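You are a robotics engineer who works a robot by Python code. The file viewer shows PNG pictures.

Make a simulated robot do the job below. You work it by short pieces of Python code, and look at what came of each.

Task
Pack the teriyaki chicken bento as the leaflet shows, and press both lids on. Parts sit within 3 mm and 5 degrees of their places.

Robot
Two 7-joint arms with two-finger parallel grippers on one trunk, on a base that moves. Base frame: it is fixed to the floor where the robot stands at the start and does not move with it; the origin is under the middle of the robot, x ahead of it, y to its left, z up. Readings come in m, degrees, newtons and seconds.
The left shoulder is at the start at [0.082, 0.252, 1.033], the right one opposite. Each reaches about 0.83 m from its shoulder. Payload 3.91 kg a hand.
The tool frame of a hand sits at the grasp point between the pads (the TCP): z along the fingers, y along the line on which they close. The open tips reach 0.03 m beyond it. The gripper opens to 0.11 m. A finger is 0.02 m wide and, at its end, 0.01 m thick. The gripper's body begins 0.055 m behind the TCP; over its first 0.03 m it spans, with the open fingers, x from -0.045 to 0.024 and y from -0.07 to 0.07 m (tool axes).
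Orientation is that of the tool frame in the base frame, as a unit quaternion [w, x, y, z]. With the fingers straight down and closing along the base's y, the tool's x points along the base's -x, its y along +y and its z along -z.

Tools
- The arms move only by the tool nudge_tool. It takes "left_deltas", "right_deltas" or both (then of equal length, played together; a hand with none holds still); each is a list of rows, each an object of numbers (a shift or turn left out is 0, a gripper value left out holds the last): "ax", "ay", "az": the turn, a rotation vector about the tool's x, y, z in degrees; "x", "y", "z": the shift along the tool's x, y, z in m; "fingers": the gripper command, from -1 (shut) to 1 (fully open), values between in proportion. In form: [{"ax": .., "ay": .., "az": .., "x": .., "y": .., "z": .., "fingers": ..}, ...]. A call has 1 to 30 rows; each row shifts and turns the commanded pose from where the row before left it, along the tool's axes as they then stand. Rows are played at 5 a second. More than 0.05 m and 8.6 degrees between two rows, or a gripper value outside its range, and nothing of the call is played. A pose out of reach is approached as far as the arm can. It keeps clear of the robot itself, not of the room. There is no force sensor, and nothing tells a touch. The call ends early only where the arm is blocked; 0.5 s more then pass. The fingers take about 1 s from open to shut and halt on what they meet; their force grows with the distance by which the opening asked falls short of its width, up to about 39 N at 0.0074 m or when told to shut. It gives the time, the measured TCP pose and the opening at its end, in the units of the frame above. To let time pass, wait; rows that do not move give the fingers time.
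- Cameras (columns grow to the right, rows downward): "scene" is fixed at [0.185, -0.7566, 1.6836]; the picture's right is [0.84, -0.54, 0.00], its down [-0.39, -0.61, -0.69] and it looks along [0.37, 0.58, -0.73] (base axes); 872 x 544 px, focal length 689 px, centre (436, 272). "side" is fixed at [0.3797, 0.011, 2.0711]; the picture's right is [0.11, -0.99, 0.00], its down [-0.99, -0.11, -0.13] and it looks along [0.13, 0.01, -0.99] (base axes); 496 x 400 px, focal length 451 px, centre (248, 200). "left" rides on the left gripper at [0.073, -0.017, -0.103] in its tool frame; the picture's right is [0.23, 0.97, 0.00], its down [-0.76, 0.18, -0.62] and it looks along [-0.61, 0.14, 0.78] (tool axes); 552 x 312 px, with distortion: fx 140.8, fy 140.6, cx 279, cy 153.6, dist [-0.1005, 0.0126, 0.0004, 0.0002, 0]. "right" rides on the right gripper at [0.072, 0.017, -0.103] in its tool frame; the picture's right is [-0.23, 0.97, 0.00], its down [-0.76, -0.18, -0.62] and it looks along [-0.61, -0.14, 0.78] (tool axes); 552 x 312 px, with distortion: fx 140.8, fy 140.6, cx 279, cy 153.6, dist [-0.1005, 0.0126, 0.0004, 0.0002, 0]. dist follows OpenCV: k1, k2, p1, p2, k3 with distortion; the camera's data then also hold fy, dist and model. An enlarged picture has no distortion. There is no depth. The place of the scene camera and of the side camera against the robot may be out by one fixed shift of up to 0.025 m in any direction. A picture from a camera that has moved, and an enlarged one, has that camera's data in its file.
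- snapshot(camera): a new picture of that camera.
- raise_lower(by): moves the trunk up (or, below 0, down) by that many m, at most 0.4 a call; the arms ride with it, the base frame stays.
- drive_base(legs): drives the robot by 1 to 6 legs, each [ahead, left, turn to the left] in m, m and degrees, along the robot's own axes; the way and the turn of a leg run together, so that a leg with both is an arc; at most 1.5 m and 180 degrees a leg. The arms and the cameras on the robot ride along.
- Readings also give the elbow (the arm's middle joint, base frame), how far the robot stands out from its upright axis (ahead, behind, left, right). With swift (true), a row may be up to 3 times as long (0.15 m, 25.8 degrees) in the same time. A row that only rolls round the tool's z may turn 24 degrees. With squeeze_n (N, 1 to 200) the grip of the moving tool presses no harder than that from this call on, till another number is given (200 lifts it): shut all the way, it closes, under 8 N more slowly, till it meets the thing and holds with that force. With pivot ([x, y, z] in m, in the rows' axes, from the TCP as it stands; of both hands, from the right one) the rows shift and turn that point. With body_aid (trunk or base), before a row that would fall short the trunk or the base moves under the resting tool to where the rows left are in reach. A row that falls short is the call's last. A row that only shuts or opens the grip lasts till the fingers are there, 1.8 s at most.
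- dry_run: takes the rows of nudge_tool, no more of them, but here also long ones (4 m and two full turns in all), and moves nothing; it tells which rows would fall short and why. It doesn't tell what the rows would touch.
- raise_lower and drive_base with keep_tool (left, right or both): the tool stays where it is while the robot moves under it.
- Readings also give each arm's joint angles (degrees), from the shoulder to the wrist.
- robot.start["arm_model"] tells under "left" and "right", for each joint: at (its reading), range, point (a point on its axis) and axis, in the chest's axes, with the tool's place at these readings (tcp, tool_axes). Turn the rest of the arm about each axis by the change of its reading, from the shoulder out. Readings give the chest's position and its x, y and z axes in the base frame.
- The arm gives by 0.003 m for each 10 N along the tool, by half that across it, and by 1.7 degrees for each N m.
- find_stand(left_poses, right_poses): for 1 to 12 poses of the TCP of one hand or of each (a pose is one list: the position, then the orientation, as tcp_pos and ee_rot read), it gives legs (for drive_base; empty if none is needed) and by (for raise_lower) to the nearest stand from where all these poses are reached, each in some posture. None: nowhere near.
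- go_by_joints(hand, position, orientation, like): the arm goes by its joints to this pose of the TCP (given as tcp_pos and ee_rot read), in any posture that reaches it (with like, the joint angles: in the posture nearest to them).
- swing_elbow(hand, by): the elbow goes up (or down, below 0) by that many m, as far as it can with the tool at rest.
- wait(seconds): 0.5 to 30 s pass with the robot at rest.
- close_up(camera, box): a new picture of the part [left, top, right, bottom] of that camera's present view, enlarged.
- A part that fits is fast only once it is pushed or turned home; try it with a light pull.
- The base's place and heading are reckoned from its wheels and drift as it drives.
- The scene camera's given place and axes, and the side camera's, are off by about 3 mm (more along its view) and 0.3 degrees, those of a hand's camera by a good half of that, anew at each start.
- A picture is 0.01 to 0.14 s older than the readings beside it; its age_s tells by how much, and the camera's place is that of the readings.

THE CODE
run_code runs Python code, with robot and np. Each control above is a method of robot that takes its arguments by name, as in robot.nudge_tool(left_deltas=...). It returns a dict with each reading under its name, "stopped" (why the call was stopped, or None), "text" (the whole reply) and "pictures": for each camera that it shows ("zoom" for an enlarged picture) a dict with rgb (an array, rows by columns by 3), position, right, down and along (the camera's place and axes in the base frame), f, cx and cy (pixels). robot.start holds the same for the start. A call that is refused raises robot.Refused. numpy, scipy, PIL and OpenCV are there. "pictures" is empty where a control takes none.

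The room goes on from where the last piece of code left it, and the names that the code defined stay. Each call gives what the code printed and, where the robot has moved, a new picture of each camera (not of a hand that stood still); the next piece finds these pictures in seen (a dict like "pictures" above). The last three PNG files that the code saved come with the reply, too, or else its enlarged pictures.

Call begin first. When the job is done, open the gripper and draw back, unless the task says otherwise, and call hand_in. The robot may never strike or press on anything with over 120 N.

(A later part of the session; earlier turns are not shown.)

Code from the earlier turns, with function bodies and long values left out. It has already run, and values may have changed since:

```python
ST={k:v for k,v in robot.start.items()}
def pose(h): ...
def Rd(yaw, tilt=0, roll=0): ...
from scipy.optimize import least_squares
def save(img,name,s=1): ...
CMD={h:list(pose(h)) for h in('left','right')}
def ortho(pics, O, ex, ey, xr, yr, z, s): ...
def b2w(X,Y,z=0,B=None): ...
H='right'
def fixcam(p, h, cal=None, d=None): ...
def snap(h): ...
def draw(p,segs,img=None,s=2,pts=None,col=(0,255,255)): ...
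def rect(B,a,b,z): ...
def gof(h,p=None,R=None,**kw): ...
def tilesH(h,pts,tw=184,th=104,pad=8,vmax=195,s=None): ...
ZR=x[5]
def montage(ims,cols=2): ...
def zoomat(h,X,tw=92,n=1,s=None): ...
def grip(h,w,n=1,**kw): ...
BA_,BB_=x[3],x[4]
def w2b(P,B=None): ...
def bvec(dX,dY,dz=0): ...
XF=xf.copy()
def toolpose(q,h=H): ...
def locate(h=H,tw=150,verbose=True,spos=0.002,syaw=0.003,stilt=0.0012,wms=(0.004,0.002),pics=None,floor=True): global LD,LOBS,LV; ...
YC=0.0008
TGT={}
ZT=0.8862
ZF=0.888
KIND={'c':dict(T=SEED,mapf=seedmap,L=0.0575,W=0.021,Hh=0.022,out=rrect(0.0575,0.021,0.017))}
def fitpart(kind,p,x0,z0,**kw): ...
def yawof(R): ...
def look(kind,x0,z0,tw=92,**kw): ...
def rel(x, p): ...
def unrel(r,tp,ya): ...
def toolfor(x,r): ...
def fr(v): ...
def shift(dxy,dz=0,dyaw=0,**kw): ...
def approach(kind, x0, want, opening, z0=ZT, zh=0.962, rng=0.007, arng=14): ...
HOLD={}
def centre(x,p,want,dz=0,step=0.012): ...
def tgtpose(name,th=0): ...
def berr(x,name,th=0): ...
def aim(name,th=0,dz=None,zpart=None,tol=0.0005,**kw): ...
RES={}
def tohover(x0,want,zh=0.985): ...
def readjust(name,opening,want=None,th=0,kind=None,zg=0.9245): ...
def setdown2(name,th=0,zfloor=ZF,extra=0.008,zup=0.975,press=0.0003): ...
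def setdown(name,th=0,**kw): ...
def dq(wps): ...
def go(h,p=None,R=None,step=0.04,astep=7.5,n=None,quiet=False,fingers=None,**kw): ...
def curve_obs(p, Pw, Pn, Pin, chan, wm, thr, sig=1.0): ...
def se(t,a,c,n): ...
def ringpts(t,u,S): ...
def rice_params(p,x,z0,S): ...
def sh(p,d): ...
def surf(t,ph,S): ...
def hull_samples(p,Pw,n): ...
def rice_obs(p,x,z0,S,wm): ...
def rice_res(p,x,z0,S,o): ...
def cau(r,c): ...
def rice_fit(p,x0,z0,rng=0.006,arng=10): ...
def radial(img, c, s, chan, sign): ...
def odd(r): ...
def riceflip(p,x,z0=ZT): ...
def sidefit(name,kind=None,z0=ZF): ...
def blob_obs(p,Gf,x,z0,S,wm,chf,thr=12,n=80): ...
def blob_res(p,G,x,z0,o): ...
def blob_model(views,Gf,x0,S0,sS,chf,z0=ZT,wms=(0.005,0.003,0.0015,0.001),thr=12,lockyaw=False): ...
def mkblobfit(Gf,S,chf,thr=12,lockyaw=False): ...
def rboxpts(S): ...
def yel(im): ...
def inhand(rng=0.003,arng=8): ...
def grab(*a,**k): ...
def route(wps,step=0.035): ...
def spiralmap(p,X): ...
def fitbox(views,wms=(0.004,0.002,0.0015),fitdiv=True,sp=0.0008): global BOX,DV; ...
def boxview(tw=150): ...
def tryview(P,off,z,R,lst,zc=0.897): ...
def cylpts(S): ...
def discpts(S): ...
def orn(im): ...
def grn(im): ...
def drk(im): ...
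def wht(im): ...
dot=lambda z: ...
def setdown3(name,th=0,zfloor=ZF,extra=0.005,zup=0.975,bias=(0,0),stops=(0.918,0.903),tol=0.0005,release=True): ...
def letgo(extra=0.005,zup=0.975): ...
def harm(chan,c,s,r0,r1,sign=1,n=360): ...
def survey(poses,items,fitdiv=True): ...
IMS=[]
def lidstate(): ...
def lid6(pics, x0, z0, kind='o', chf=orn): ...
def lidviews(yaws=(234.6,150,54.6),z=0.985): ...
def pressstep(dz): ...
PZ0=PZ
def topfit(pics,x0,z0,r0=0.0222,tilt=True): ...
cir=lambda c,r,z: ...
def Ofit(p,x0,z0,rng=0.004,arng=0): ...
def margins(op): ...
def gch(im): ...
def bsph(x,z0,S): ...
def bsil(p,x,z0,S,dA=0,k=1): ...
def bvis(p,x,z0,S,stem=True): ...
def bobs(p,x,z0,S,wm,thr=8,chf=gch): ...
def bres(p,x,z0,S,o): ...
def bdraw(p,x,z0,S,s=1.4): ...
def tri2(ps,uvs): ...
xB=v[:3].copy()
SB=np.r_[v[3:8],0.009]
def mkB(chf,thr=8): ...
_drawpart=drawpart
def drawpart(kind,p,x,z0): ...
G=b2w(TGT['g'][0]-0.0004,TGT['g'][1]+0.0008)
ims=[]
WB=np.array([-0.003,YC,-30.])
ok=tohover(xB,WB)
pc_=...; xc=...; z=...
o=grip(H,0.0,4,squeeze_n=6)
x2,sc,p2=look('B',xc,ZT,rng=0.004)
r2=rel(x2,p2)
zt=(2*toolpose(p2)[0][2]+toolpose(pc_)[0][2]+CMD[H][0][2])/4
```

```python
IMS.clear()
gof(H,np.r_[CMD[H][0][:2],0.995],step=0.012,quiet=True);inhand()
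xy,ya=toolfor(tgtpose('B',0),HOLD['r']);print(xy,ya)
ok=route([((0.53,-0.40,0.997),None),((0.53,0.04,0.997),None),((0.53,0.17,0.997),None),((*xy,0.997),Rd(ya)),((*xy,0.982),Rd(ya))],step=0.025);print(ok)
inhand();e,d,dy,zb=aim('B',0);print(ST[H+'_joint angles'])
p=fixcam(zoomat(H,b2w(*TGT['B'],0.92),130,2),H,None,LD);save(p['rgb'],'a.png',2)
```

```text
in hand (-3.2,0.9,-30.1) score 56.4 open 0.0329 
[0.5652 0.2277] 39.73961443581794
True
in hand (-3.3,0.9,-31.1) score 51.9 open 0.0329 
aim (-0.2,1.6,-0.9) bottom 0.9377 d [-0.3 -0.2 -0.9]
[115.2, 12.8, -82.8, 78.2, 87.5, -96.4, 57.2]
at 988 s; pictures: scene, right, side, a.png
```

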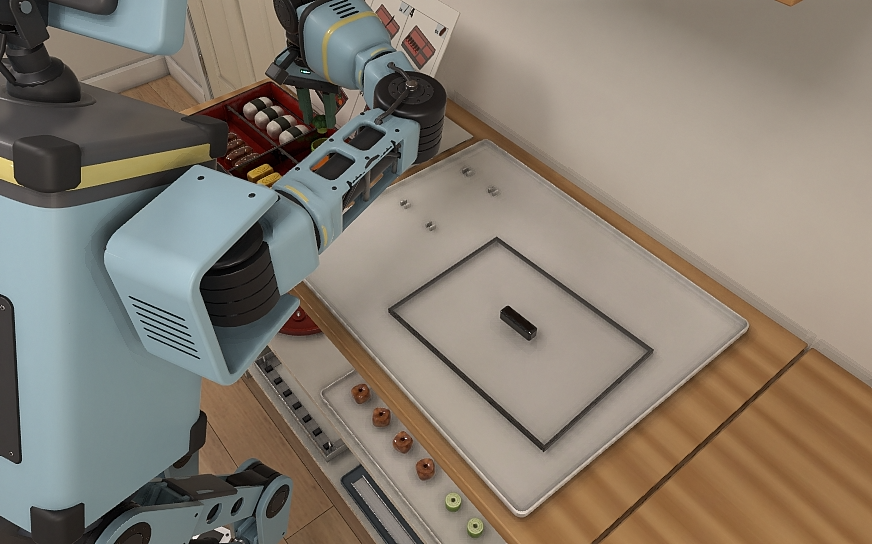

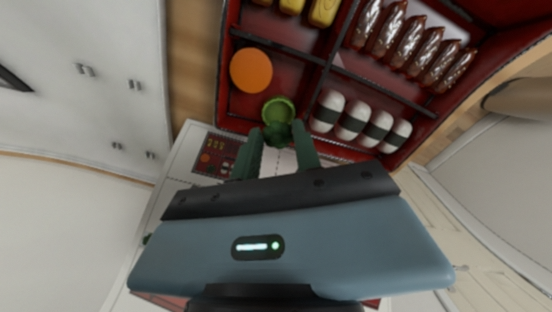

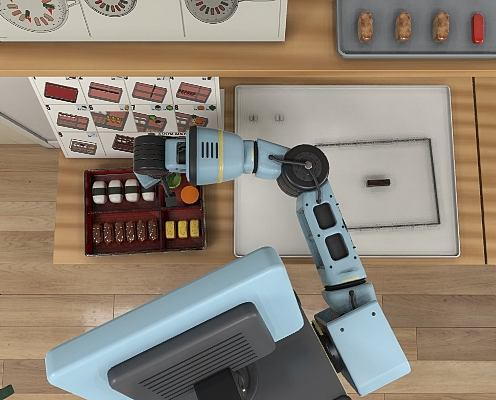

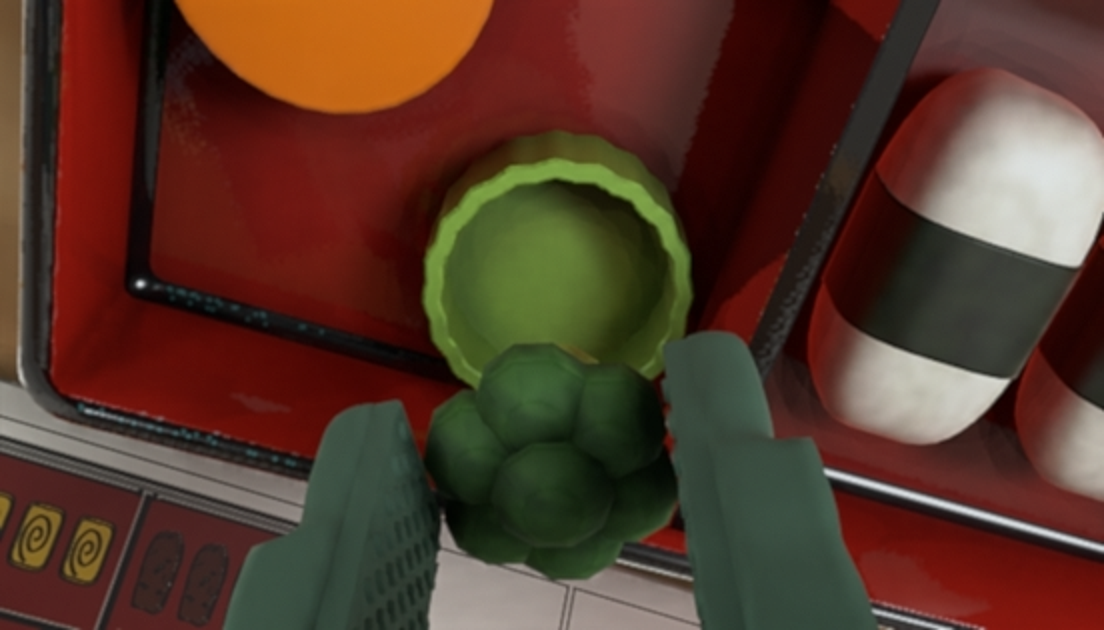

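```python
HOLD['r']=np.array([-0.0032,0.00085,-29.9])
def margB(op,tp=None):
    tp,tR=toolpose(LV[0],H)
    C=np.array([w2b(tp+tR.apply([a,YC+s*(op/2+0.010),0.0295])) for a in(-0.01,0.01) for s in(1,-1)])
    print('   tips z %.4f'%(tp[2]-0.0295),'to far wall %.1f'%((0.1050-C[:,1].max())*1000),'to short divider %.1f'%((C[:,0].min()-0.042)*1000))
for zs in(0.917,0.909,0.901,0.8945):
    e,d,dy,zb=aim('B',0);margB(0.033)
    if not shift(d*0.75,zs-zb,dy,step=0.007,quiet=True): break
for i in range(4):
    e,d,dy,zb=aim('B',0);margB(0.033)
    if np.abs(e[:2]).max()<0.0005: break
    shift(d*0.6,0,0,quiet=True)
p=fixcam(zoomat(H,b2w(*TGT['B'],0.905),100,2),H,None,LD);tp,tR=toolpose(p)
x=unrel(HOLD['r'],tp,yawof(tR));save(draw(p,[cir(G,0.0226,0.9046)],bdraw(p,x,tp[2]-HOLD['dz'],SB,2),2),'a.png')
```

```text
aim (-0.0,1.6,0.3) bottom 0.9377 d [-0.3 -0.2 -0.9]
   tips z 0.9529 to far wall 7.8 to short divider 3.0
aim (1.4,-0.5,0.3) bottom 0.9174 d [ 0.1 -0.5  0.2]
   tips z 0.9326 to far wall 9.8 to short divider 4.4
aim (-0.2,-0.0,0.4) bottom 0.9111 d [ 0.3 -0.   0.2]
   tips z 0.9264 to far wall 9.4 to short divider 2.8
aim (-0.5,-0.4,0.4) bottom 0.9011 d [ 0.6 -0.6  0.6]
   tips z 0.9163 to far wall 9.8 to short divider 2.5
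aim (-0.1,0.2,0.4) bottom 0.8934 d [0.5 0.1 0.2]
   tips z 0.9086 to far wall 9.2 to short divider 3.0
at 991 s; pictures: scene, right, side, a.png
```

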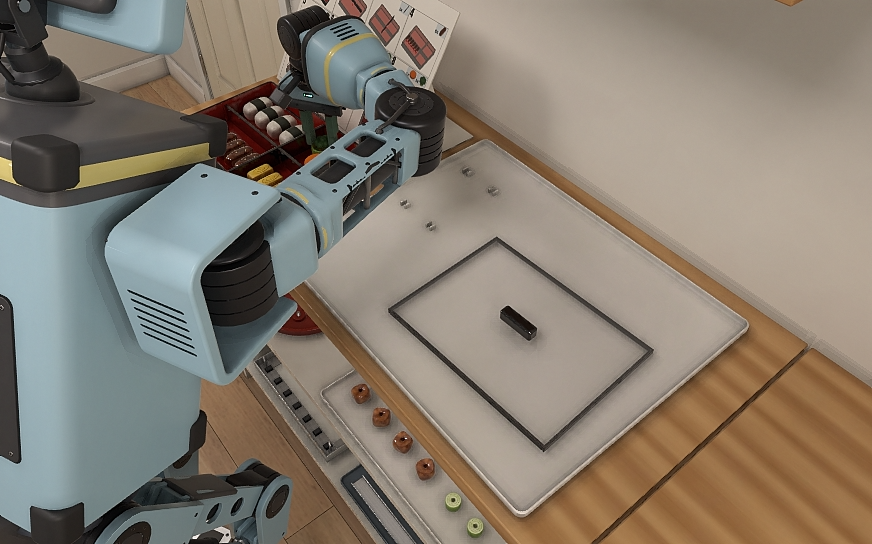

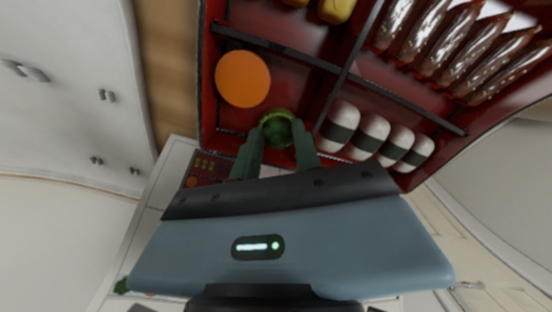

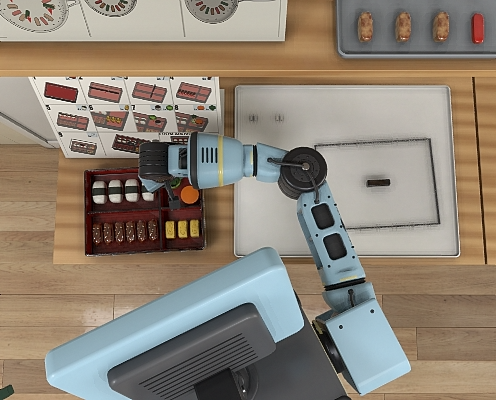

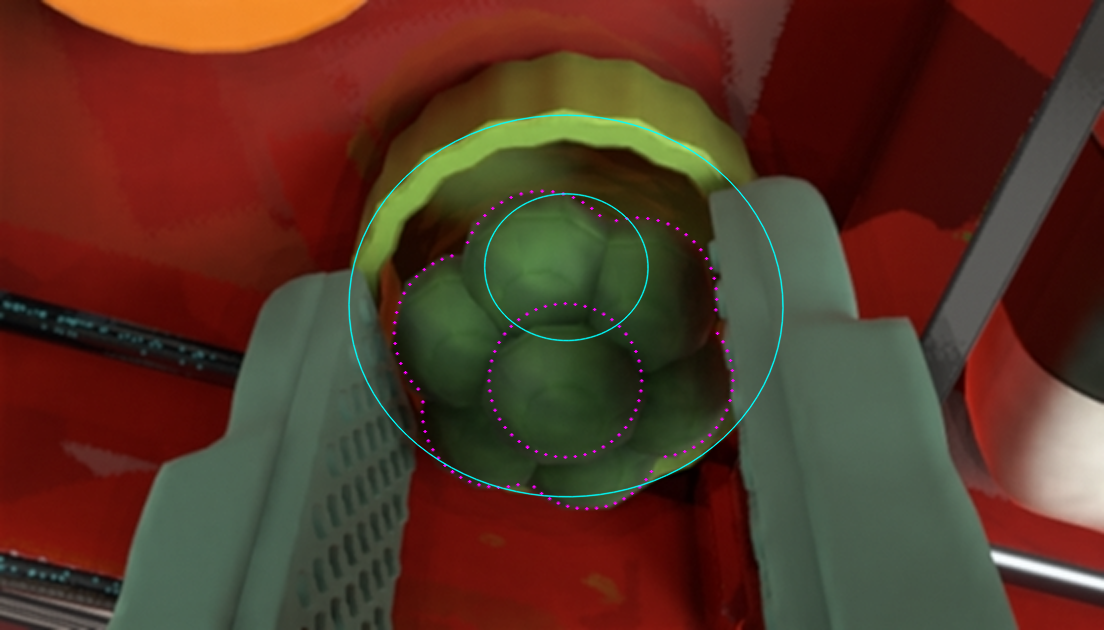

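```python
for i in range(3):
    shift(d*0.3,max(0.8906-zb,-0.0016),0,quiet=True)
    e,d,dy,zb=aim('B',0);margB(0.033)
    if zb<0.8911: break
print(CMD[H][0],pose(H)[0])
p=fixcam(zoomat(H,b2w(*TGT['B'],0.905),100,2),H,None,LD);tp,tR=toolpose(p)
x=unrel(HOLD['r'],tp,yawof(tR));save(draw(p,[cir(G,0.0226,0.9046)],bdraw(p,x,tp[2]-HOLD['dz'],SB,2),2),'a.png')
```

```text
aim (-0.1,0.1,0.4) bottom 0.8924 d [ 0.8  0.1 -0.5]
   tips z 0.9077 to far wall 9.3 to short divider 3.0
aim (-0.2,0.1,0.4) bottom 0.8921 d [ 0.7  0.1 -0.6]
   tips z 0.9073 to far wall 9.2 to short divider 2.9
aim (-0.2,0.1,0.3) bottom 0.8920 d [ 0.8  0.1 -0.6]
   tips z 0.9073 to far wall 9.2 to short divider 2.9
[0.5655 0.2285 0.9323] [0.5644 0.2275 0.9375]
at 993 s; pictures: scene, side, a.png
```

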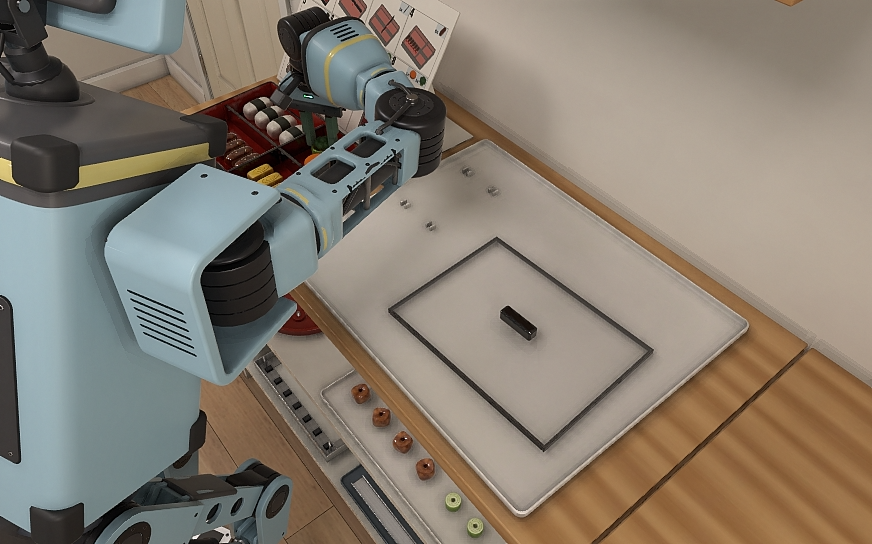

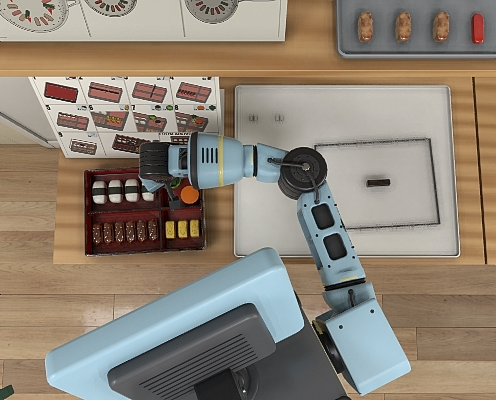

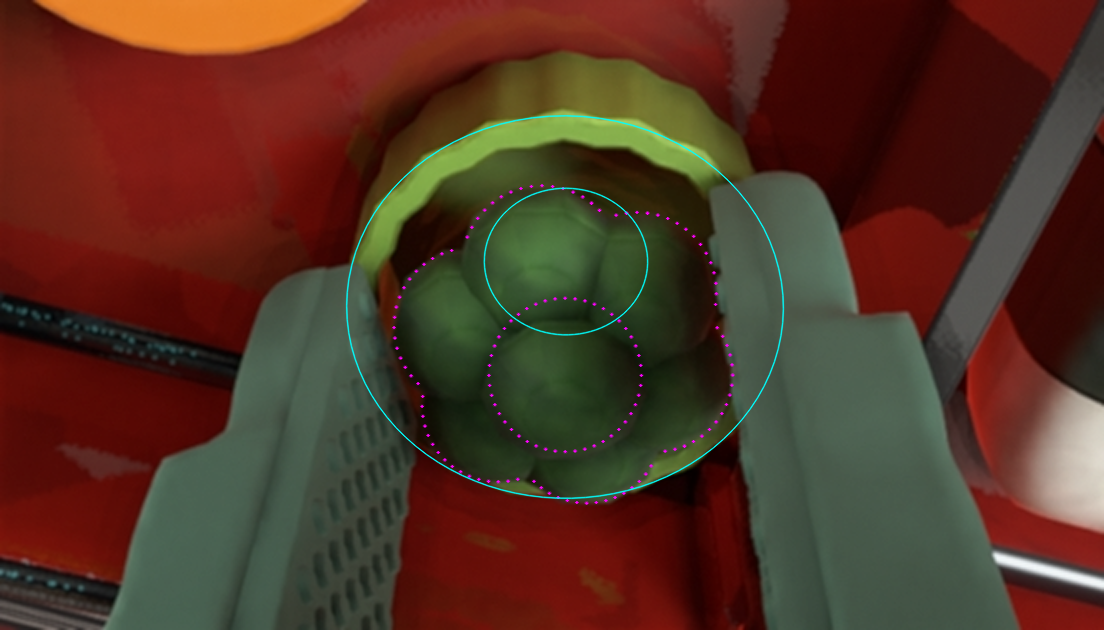

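```python
shift(np.zeros(2),0.003,quiet=True);e,d,dy,zb=aim('B',0);print(CMD[H][0],pose(H)[0])
letgo(0.0042,0.978)
grip(H,0.08,3)
def dk(im): im=im.astype(np.float32);return -im[...,0]*1.5
KIND['B2']=dict(KIND['B']);KIND['B2']['fit']=mkB(dk,8)
VS=[];ZB=[]
for ya in(39.6,0,90):
    o=Rd(ya).apply([-0.035,0,0])*0+bvec(0,-0.012)
    if route([(b2w(*TGT['B'],0.982)+o+Rd(ya).apply([-0.02,0,0]),Rd(ya))]):
        VS.append(boxview());ZB.append(zoomat(H,b2w(*TGT['B'],0.905),92,3))
ds=fitbox(VS,fitdiv=False);ZB=[fixcam(p,H,None,d) for p,d in zip(ZB,ds)]
ims=[]
for p in ZB:
    x,sc=fitpart('B2',p,tgtpose('B'),0.8915,rng=0.003);print(fr(berr(x,'g')),sc)
    xg,sc=fitpart('g',p,tgtpose('g'),ZF,rng=0.003);print('  cup',fr(berr(xg,'g')),sc)
    ims.append(draw(p,[cir(b2w(*TGT['g']),0.0226,0.9046)],bdraw(p,x,0.8915,SB,1.4),1.4))
save(montage(ims,2),'a.png')
```

```text
aim (-0.3,0.1,0.3) bottom 0.8920 d [ 0.8  0.1 -0.7]
[0.5655 0.2285 0.9353] [0.5644 0.2276 0.9375]
BOX [0.4791 0.2887 9.6153] DV [  0.3   0.3  39.7  39.4 922.3   4.6] med 0.16
[[ 0.1  0.1 -0.9  1.8  2.6 -0.1]
 [-0.2 -0.1  0.1 -0.1  1.7  1.6]
 [ 0.2  0.  -0.7  0.1  0.3 -1.6]]
(0.0,1.7,0.6) 62.637362637362635
  cup (-0.2,1.2,0.0) 80.0
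(0.4,2.2,-0.1) 50.0
  cup (-0.0,1.4,-0.0) 73.75
(-0.0,1.9,1.9) 41.48936170212766
  cup (-0.6,0.9,0.0) 67.5
at 1002 s; pictures: scene, right, side, a.png
```

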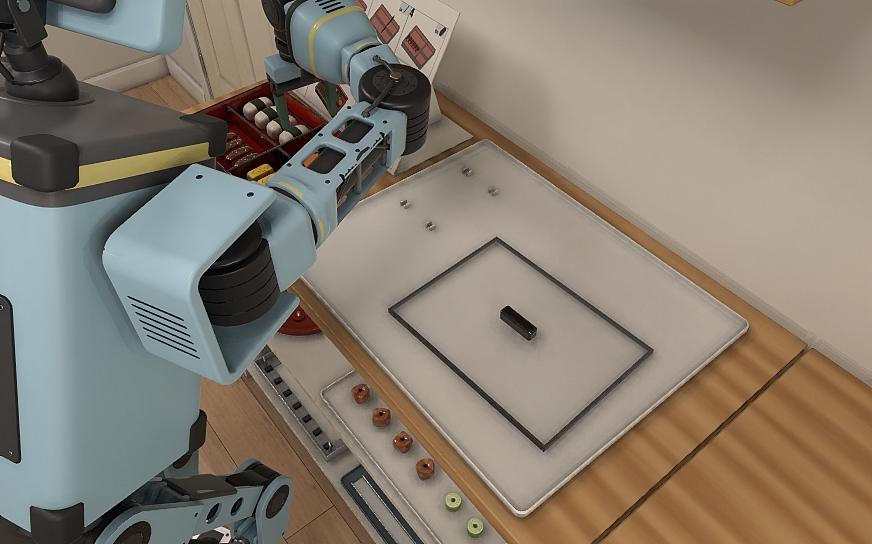

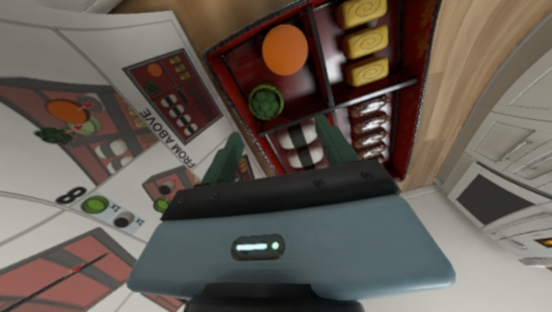

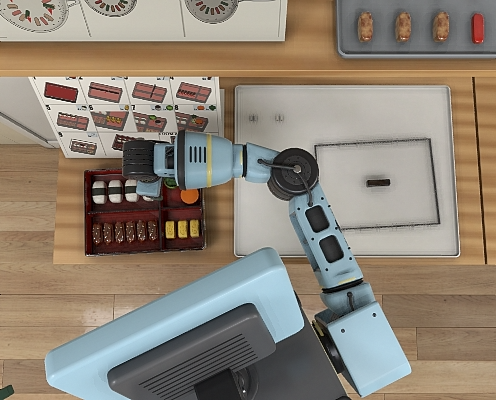

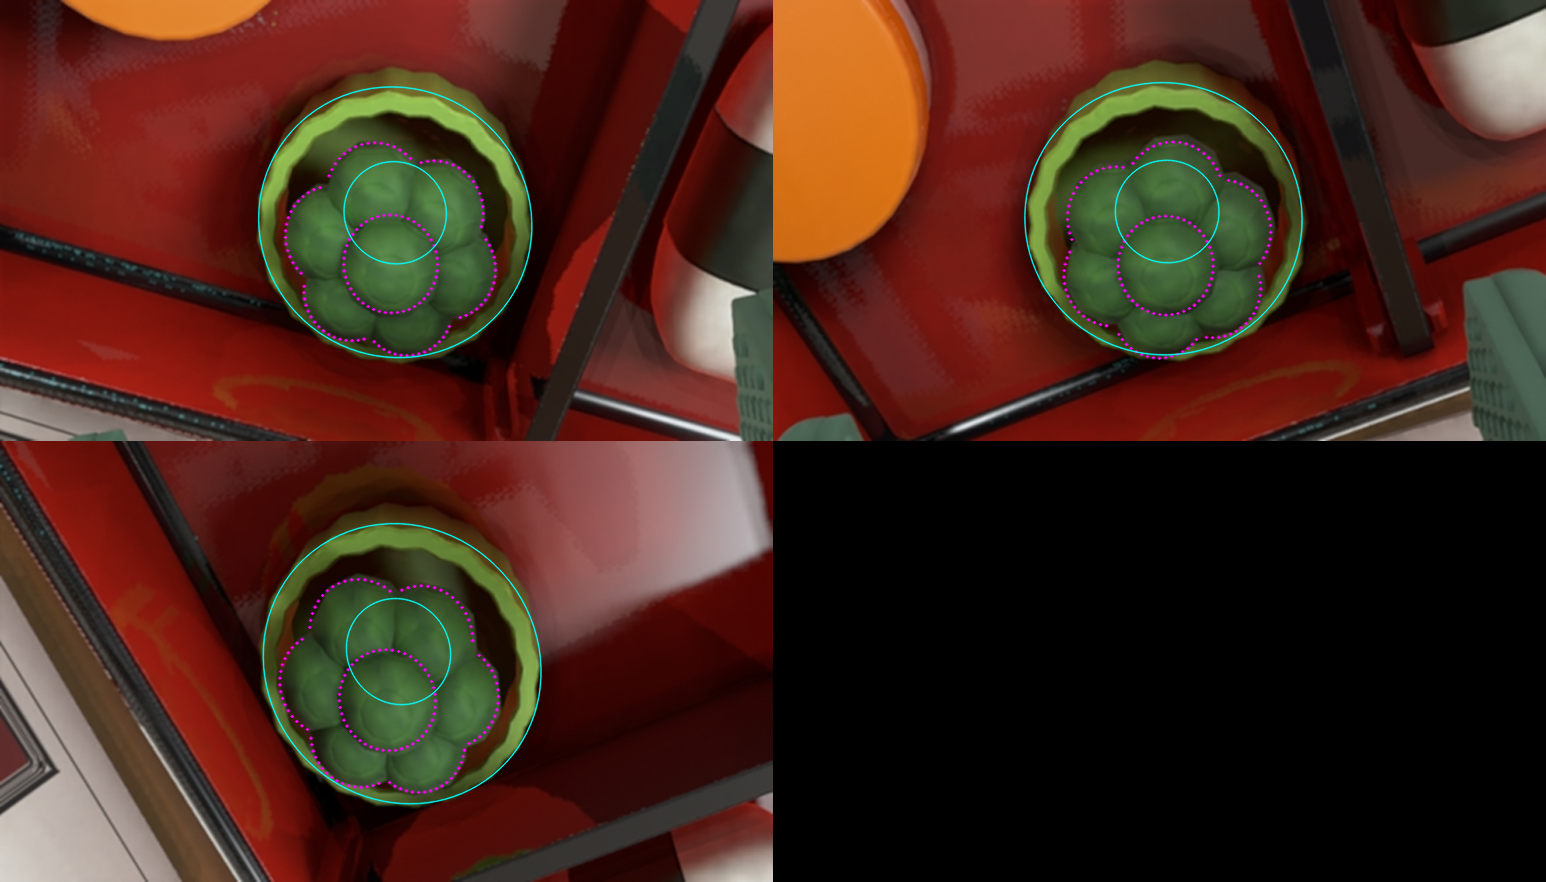

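```python
print({k:np.round(v,4).tolist() for k,v in TGT.items()});print({k:fr(v) for k,v in RES.items()});print(BA_,BB_,XF,ZR)
```

```text
{'c0': [-0.126, -0.0539], 'c1': [-0.0971, -0.0539], 'c2': [-0.0682, -0.0539], 'c3': [-0.0394, -0.0539], 'c4': [-0.0105, -0.0539], 'c5': [0.0184, -0.0539], 'r0': [-0.1181, 0.0541], 'r1': [-0.0753, 0.0541], 'r2': [-0.0325, 0.0541], 'r3': [0.0103, 0.0541], 't0': [0.0628, -0.0539], 't1': [0.0939, -0.0539], 't2': [0.125, -0.0539], 'g': [0.0716, 0.076], 's': [0.1165, 0.0313], 'o': [0.1158, 0.0321], 'B': [0.0714, 0.0764]}
{'c0': '(0.2,-0.3,0.3)', 'c1': '(-0.3,0.1,-0.2)', 'c2': '(0.1,0.0,0.3)', 'c3': '(-0.7,0.6,0.5)', 'c4': '(-0.6,-0.1,0.3)', 'c5': '(-0.9,0.9,-0.2)', 'r0': '(0.7,-0.2,0.2)', 'r1': '(-0.9,-0.3,0.5)', 'r2': '(-1.1,0.1,0.0)', 'r3': '(0.1,-0.3,0.1)', 't0': '(-0.5,-0.3,0.3)', 't1': '(-0.6,-0.3,-0.3)', 't2': '(-0.4,0.3,-0.5)', 's': '(-0.8,0.6,-0.0)', 'g': '(-0.5,1.3,-0.0)'}
0.14547252065267258 0.10558181742650481 [0.1412 0.1011 0.8881] 0.9268359921503309
at 1002 s; pictures: none, as the robot has not moved
```

```python
gof(H,b2w(0.06,0.02,1.0),quiet=True)
items=[('c%d'%i,'c',0,ZF) for i in range(6)]+[('r%d'%i,'r',0,ZF) for i in range(4)]+[('t%d'%i,'T',0,ZF) for i in range(3)]+[('g','g',0,ZF),('s','O',0,0.907),('B','B2',0,0.8915)]
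poses=[(0.04,0.02,1.0,99.6),(0.08,-0.01,1.0,189.6),(-0.02,-0.01,1.0,189.6),(-0.03,0.02,1.0,279.6),(-0.03,-0.05,1.0,279.6),(-0.02,0.02,1.0,9.6),(0.08,0.02,1.0,9.6)]
out,VS,ZS,ds=survey(poses,items)
print()
for k,L in out.items():
    if L:
        mx=max(sc for e,sc in L);E=np.array([e for e,sc in L if sc>0.7*mx]);print(k,len(E),fr(np.median(E,0)))
allp=[fixcam(p,H,None,d) for V,d in zip(VS,ds) for p in V]
```

```text
ROUTE 90: right hand would fall short: row 5 (row 5: joint 7 at its end (1 is at the shoulder); short by 0.003 m and 8.0 degrees; another posture of the arm rea
ROUTE -0: right hand would fall short: row 2 (row 2: joint 6, 7 at its end (1 is at the shoulder); short by 0.068 m and 0.0 degrees; another posture of the arm 
BOX [0.4799 0.2889 9.5676] DV [  0.4   0.   39.4  39.4 922.3   4.6] med 0.13
[[ 0.3  0.2 -0.2  0.4 -0.8 -0. ]
 [ 0.  -0.5 -0.3  0.2  0.5 -1.5]
 [-1.   1.8 -0.1 -0.7  1.2 -0.5]
 [ 0.5  0.3 -0.2  0.6  1.2  0.6]
 [-1.1 -0.2 -0.5  1.   0.  -0.2]
 [ 0.7  0.2 -0.5 -1.4  0.8  0.7]
 [ 0.5 -1.7 -0.2  0.8  0.5 -0.7]]
c0 c (-0.2,0.7,0.1)56 (-0.5,0.8,0.1)30 (-0.8,0.8,0.1)66 (-0.3,0.7,0.1)67 (-0.2,0.3,0.1)67 (0.3,0.2,0.1)58
c1 c (2.9,-1.0,16.9)20 (-0.7,0.9,-0.3)56 (-0.6,1.0,-1.6)19 (-1.5,1.0,-0.2)67 (-1.0,0.8,-0.3)67 (-1.0,0.6,-0.3)67 (-0.4,0.4,-0.5)59
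c2 c (-0.6,-0.1,0.1)33 (-0.1,0.3,-0.0)52 (-0.3,0.5,-0.1)63 (-1.0,0.6,0.4)67 (-0.5,0.3,0.0)66 (-0.5,0.1,0.2)67 (0.2,-0.1,0.4)67
c3 c (-4.5,0.3,-11.5)17 (-1.1,1.0,-1.4)37 (-0.9,1.1,0.2)64 (-1.6,1.1,0.4)67 (-1.2,0.8,0.2)66 (-1.2,0.7,0.3)67 (-0.5,0.5,0.5)67
c4 c (-3.5,6.3,5.6)17 (-1.9,-0.0,-5.7)17 (-1.0,0.2,0.2)64 (-1.9,0.4,-0.2)65 (-1.3,0.1,0.0)66 (-1.4,0.1,-0.1)67 (-0.7,-0.1,0.3)67
c5 c (-1.2,0.6,0.3)49 (-1.0,1.4,-0.2)51 (-1.4,1.3,0.2)65 (-1.7,1.1,0.1)41 (-1.8,1.1,-0.3)65 (-1.9,1.0,-0.2)66 (-1.2,0.9,0.2)67
r0 r (0.7,0.0,-0.0)66 (0.7,0.1,0.1)81 (0.1,-0.2,0.7)100 (0.7,-0.4,0.6)90 (0.4,-0.8,1.0)59 (0.7,-0.7,0.4)67
r1 r (0.3,-0.4,-0.1)37 (-0.6,0.4,-0.2)63 (-0.7,0.4,-0.0)87 (-1.5,0.3,0.5)98 (-0.9,-0.1,0.5)94 (-1.0,-0.7,0.6)48 (-0.8,-0.3,0.3)71
r2 r (-1.2,-0.2,-0.2)76 (-0.6,0.5,-0.1)64 (-0.8,0.3,0.2)84 (-1.8,0.2,0.3)97 (-1.2,-0.1,0.4)94 (-1.4,-0.4,0.6)93 (-0.8,-0.3,0.4)76
r3 r (-0.5,-0.5,-0.1)77 (-0.0,0.1,0.0)68 (-0.5,-0.0,0.1)88 (-1.2,-0.1,-0.3)71 (-0.8,-0.4,0.2)78 (-1.0,-0.7,0.5)94 (0.7,-1.2,-3.2)39
t0 T (-0.4,0.2,0.0)32 (-0.3,0.8,-0.3)28 (-0.9,0.8,0.8)19 (-1.5,0.5,0.9)26 (-1.5,0.1,0.8)26 (-1.7,0.1,0.4)29 (-0.7,0.1,-0.1)31
t1 T (0.5,-0.1,-0.7)30 (0.7,0.6,-1.3)26 (-0.0,0.3,-0.5)29 (-0.4,-0.4,0.4)18 (-0.7,-0.3,-0.1)28 (0.1,-0.3,-0.7)28
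t2 T (-0.1,0.3,-1.3)29 (0.1,0.9,-1.7)22 (-0.6,0.7,-0.8)27 (-1.3,0.1,-0.4)26 (-0.6,0.1,-0.9)26
g g (-0.7,1.0,-0.0)81 (-0.2,0.8,-0.0)94 (0.7,0.4,0.0)56 (1.1,1.0,0.0)15 (1.6,1.0,-0.0)14 (1.7,2.0,-0.0)16 (-0.1,1.5,-0.0)78
s O (0.2,0.8,0.0)100 (0.4,1.8,0.0)100 (0.5,1.1,0.0)97 (0.4,1.4,0.0)100 (0.2,1.2,0.0)99
B B2 (-0.4,1.3,-0.3)53 (0.2,1.4,-0.0)46 (1.6,1.0,0.0)43 (-3.6,-2.4,13.6)26 (0.3,0.7,-0.8)37 (-8.3,-7.2,-9.2)11 (0.4,0.8,3.5)52

('c0', 'c') 5 (-0.2,0.7,0.1)
('c1', 'c') 5 (-1.0,0.8,-0.3)
('c2', 'c') 6 (-0.4,0.3,0.1)
('c3', 'c') 5 (-1.2,0.8,0.3)
('c4', 'c') 5 (-1.3,0.1,0.0)
('c5', 'c') 6 (-1.3,1.1,-0.0)
('r0', 'r') 3 (0.7,-0.2,0.6)
('r1', 'r') 4 (-0.9,0.1,0.4)
('r2', 'r') 6 (-1.2,-0.1,0.4)
('r3', 'r') 6 (-0.6,-0.3,0.1)
('t0', 'T') 6 (-1.1,0.1,0.2)
('t1', 'T') 5 (0.1,-0.1,-0.7)
('t2', 'T') 5 (-0.6,0.3,-0.9)
('g', 'g') 3 (-0.2,1.0,-0.0)
('s', 'O') 5 (0.4,1.2,0.0)
('B', 'B2') 4 (0.3,1.1,0.0)
at 1039 s; pictures: scene, right, side, 4707_zoom.png, 4708_zoom.png, 4709_zoom.png
```

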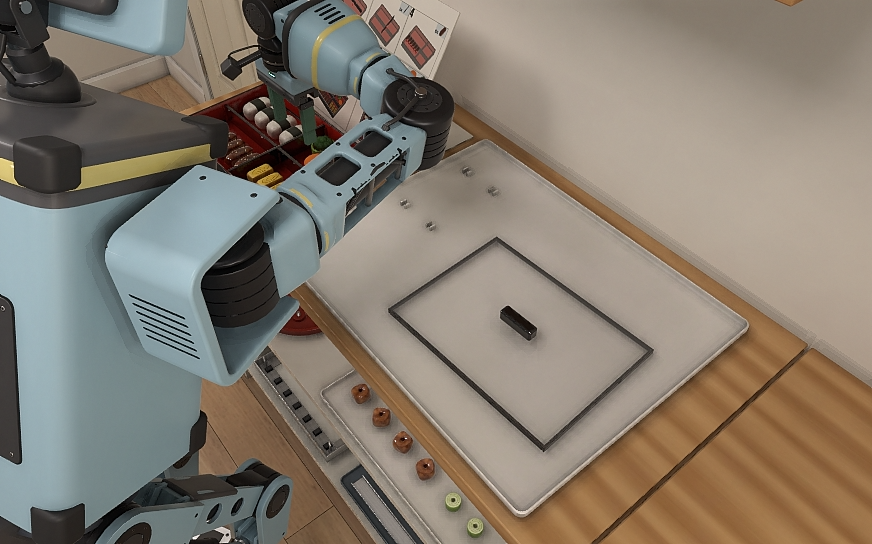

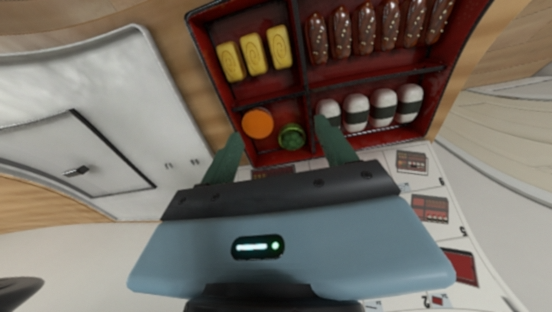

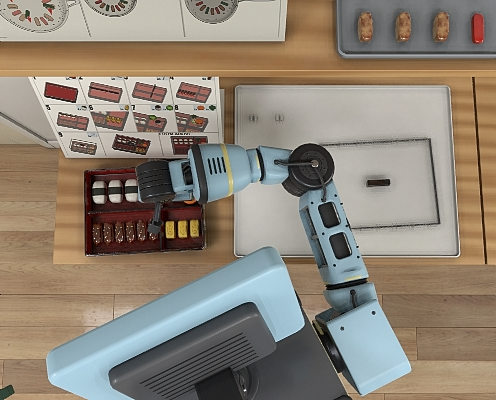

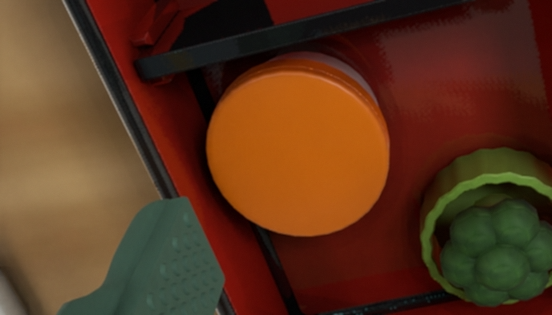

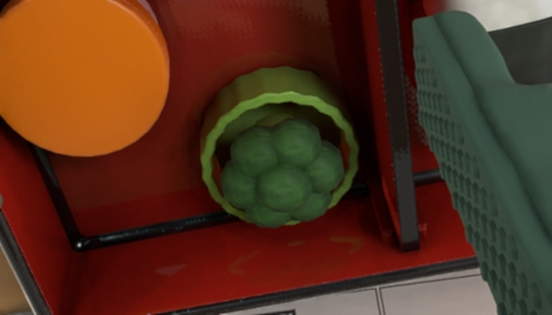

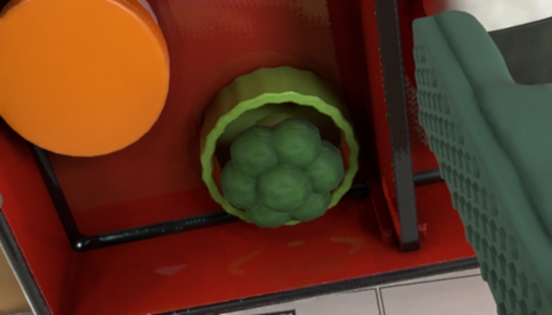

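```python
LX=np.array([0.6165,-0.2995,9.3])
def l2w(X,Y,z,L=None): return b2w(X,Y,z,LX if L is None else L)
def lidpts(L=None,z=0.897): return np.vstack([np.linspace(a,b,15) for a,b,_ in rect(LX if L is None else L,0.154,0.114,z)]+[l2w(x,0,z+0.015,L)[None] for x in(-0.03,0,0.03)])
ok=route([((0.53,0.04,1.0),None),(l2w(0,0.03,1.0),Rd(9.3))]);print(ok)
LVW=[]
s=snap(H);LVW.append(tilesH(H,lidpts(),tw=150,th=85,s=s));print(len(LVW[-1]))
img=ortho(LVW[-1],LX[:2],bvec(1,0),bvec(0,1),(-0.18,0.18),(-0.14,0.14),0.897,4000);save(img,'a.png')
```

```text
True
6
at 1044 s; pictures: scene, right, side, a.png
```

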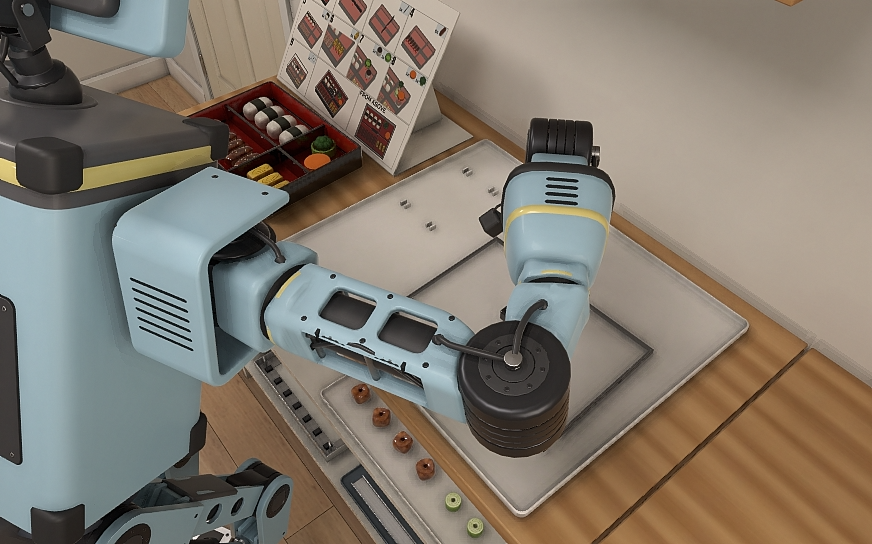

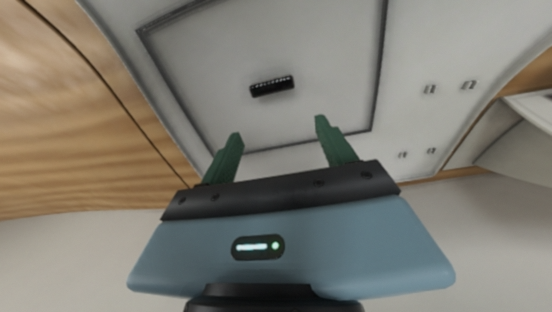

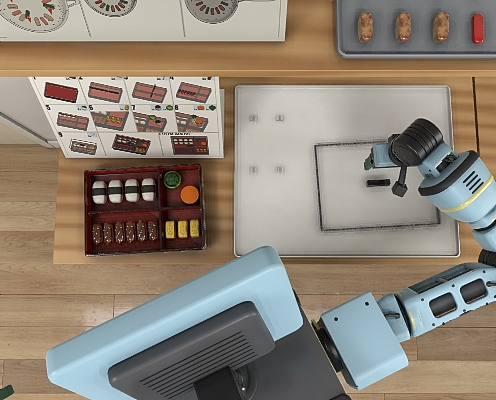

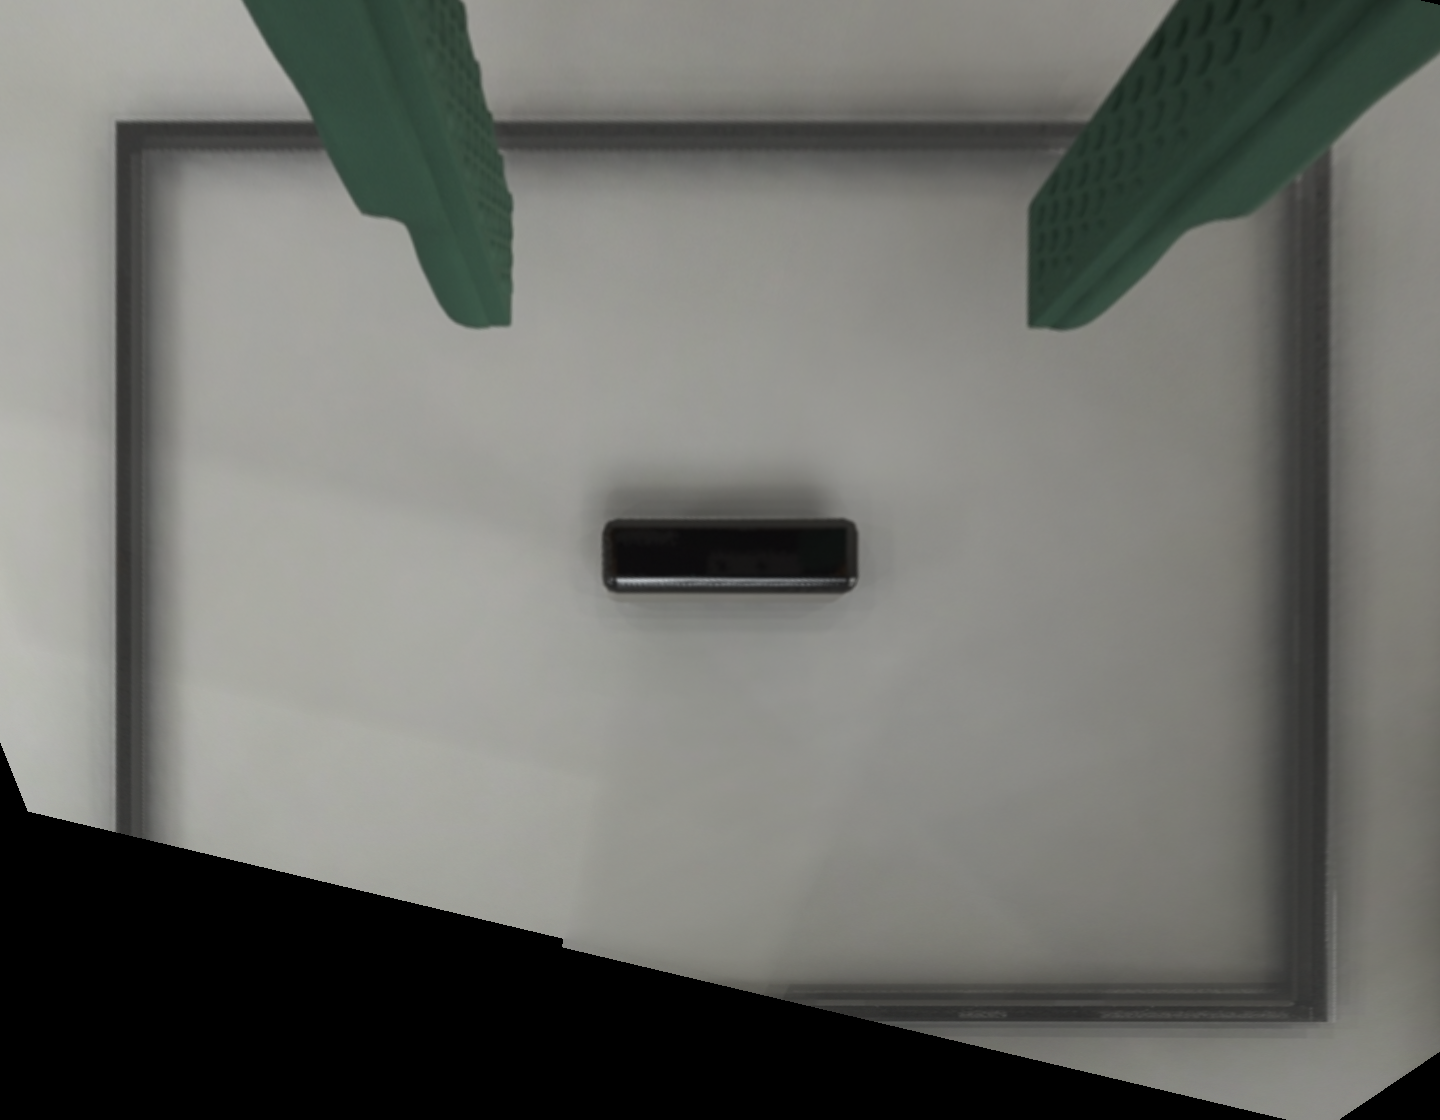

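```python
LZ=[]
for X,Y,z,ya,pt in[(0.0,-0.041,0.965,9.3,(0.02,-0.113)),(0.08,-0.14,0.955,9.3,(0.152,-0.113)),(0.08,0,0.965,99.3,(0.152,-0.02)),(0.0,0.041,0.965,189.3,(-0.02,0.113)),(-0.08,0,0.965,279.3,(-0.152,0.02))]:
    if not route([(np.r_[CMD[H][0][:2],0.985],None),(l2w(X,Y,0.985),Rd(ya)),(l2w(X,Y,z),Rd(ya))]): continue
    s=snap(H);LVW.append(tilesH(H,lidpts(),tw=150,th=85,s=s));LZ.append(zoomat(H,l2w(*pt,0.892),92,3,s=s));print(len(LVW[-1]),ST[H+'_joint angles'])
gof(H,np.r_[CMD[H][0][:2],0.99],quiet=True)
save(montage([p['rgb'] for p in LZ],2),'a.png',1.4)
```

```text
6 [103.8, 110.1, -77.7, 131.1, 93.5, -87.5, 44.1]
4 [108.3, 135.8, -86.5, 137.3, 92.4, -84.3, 24.1]
6 [107.9, 110.6, -81.3, 115.2, 92.8, -89.4, -62.4]
6 [103.4, 97.8, -74.9, 115.0, 92.5, -91.1, -140.2]
6 [91.1, 93.5, -63.1, 128.2, 92.3, -90.5, 147.5]
at 1068 s; pictures: scene, right, side, a.png
```

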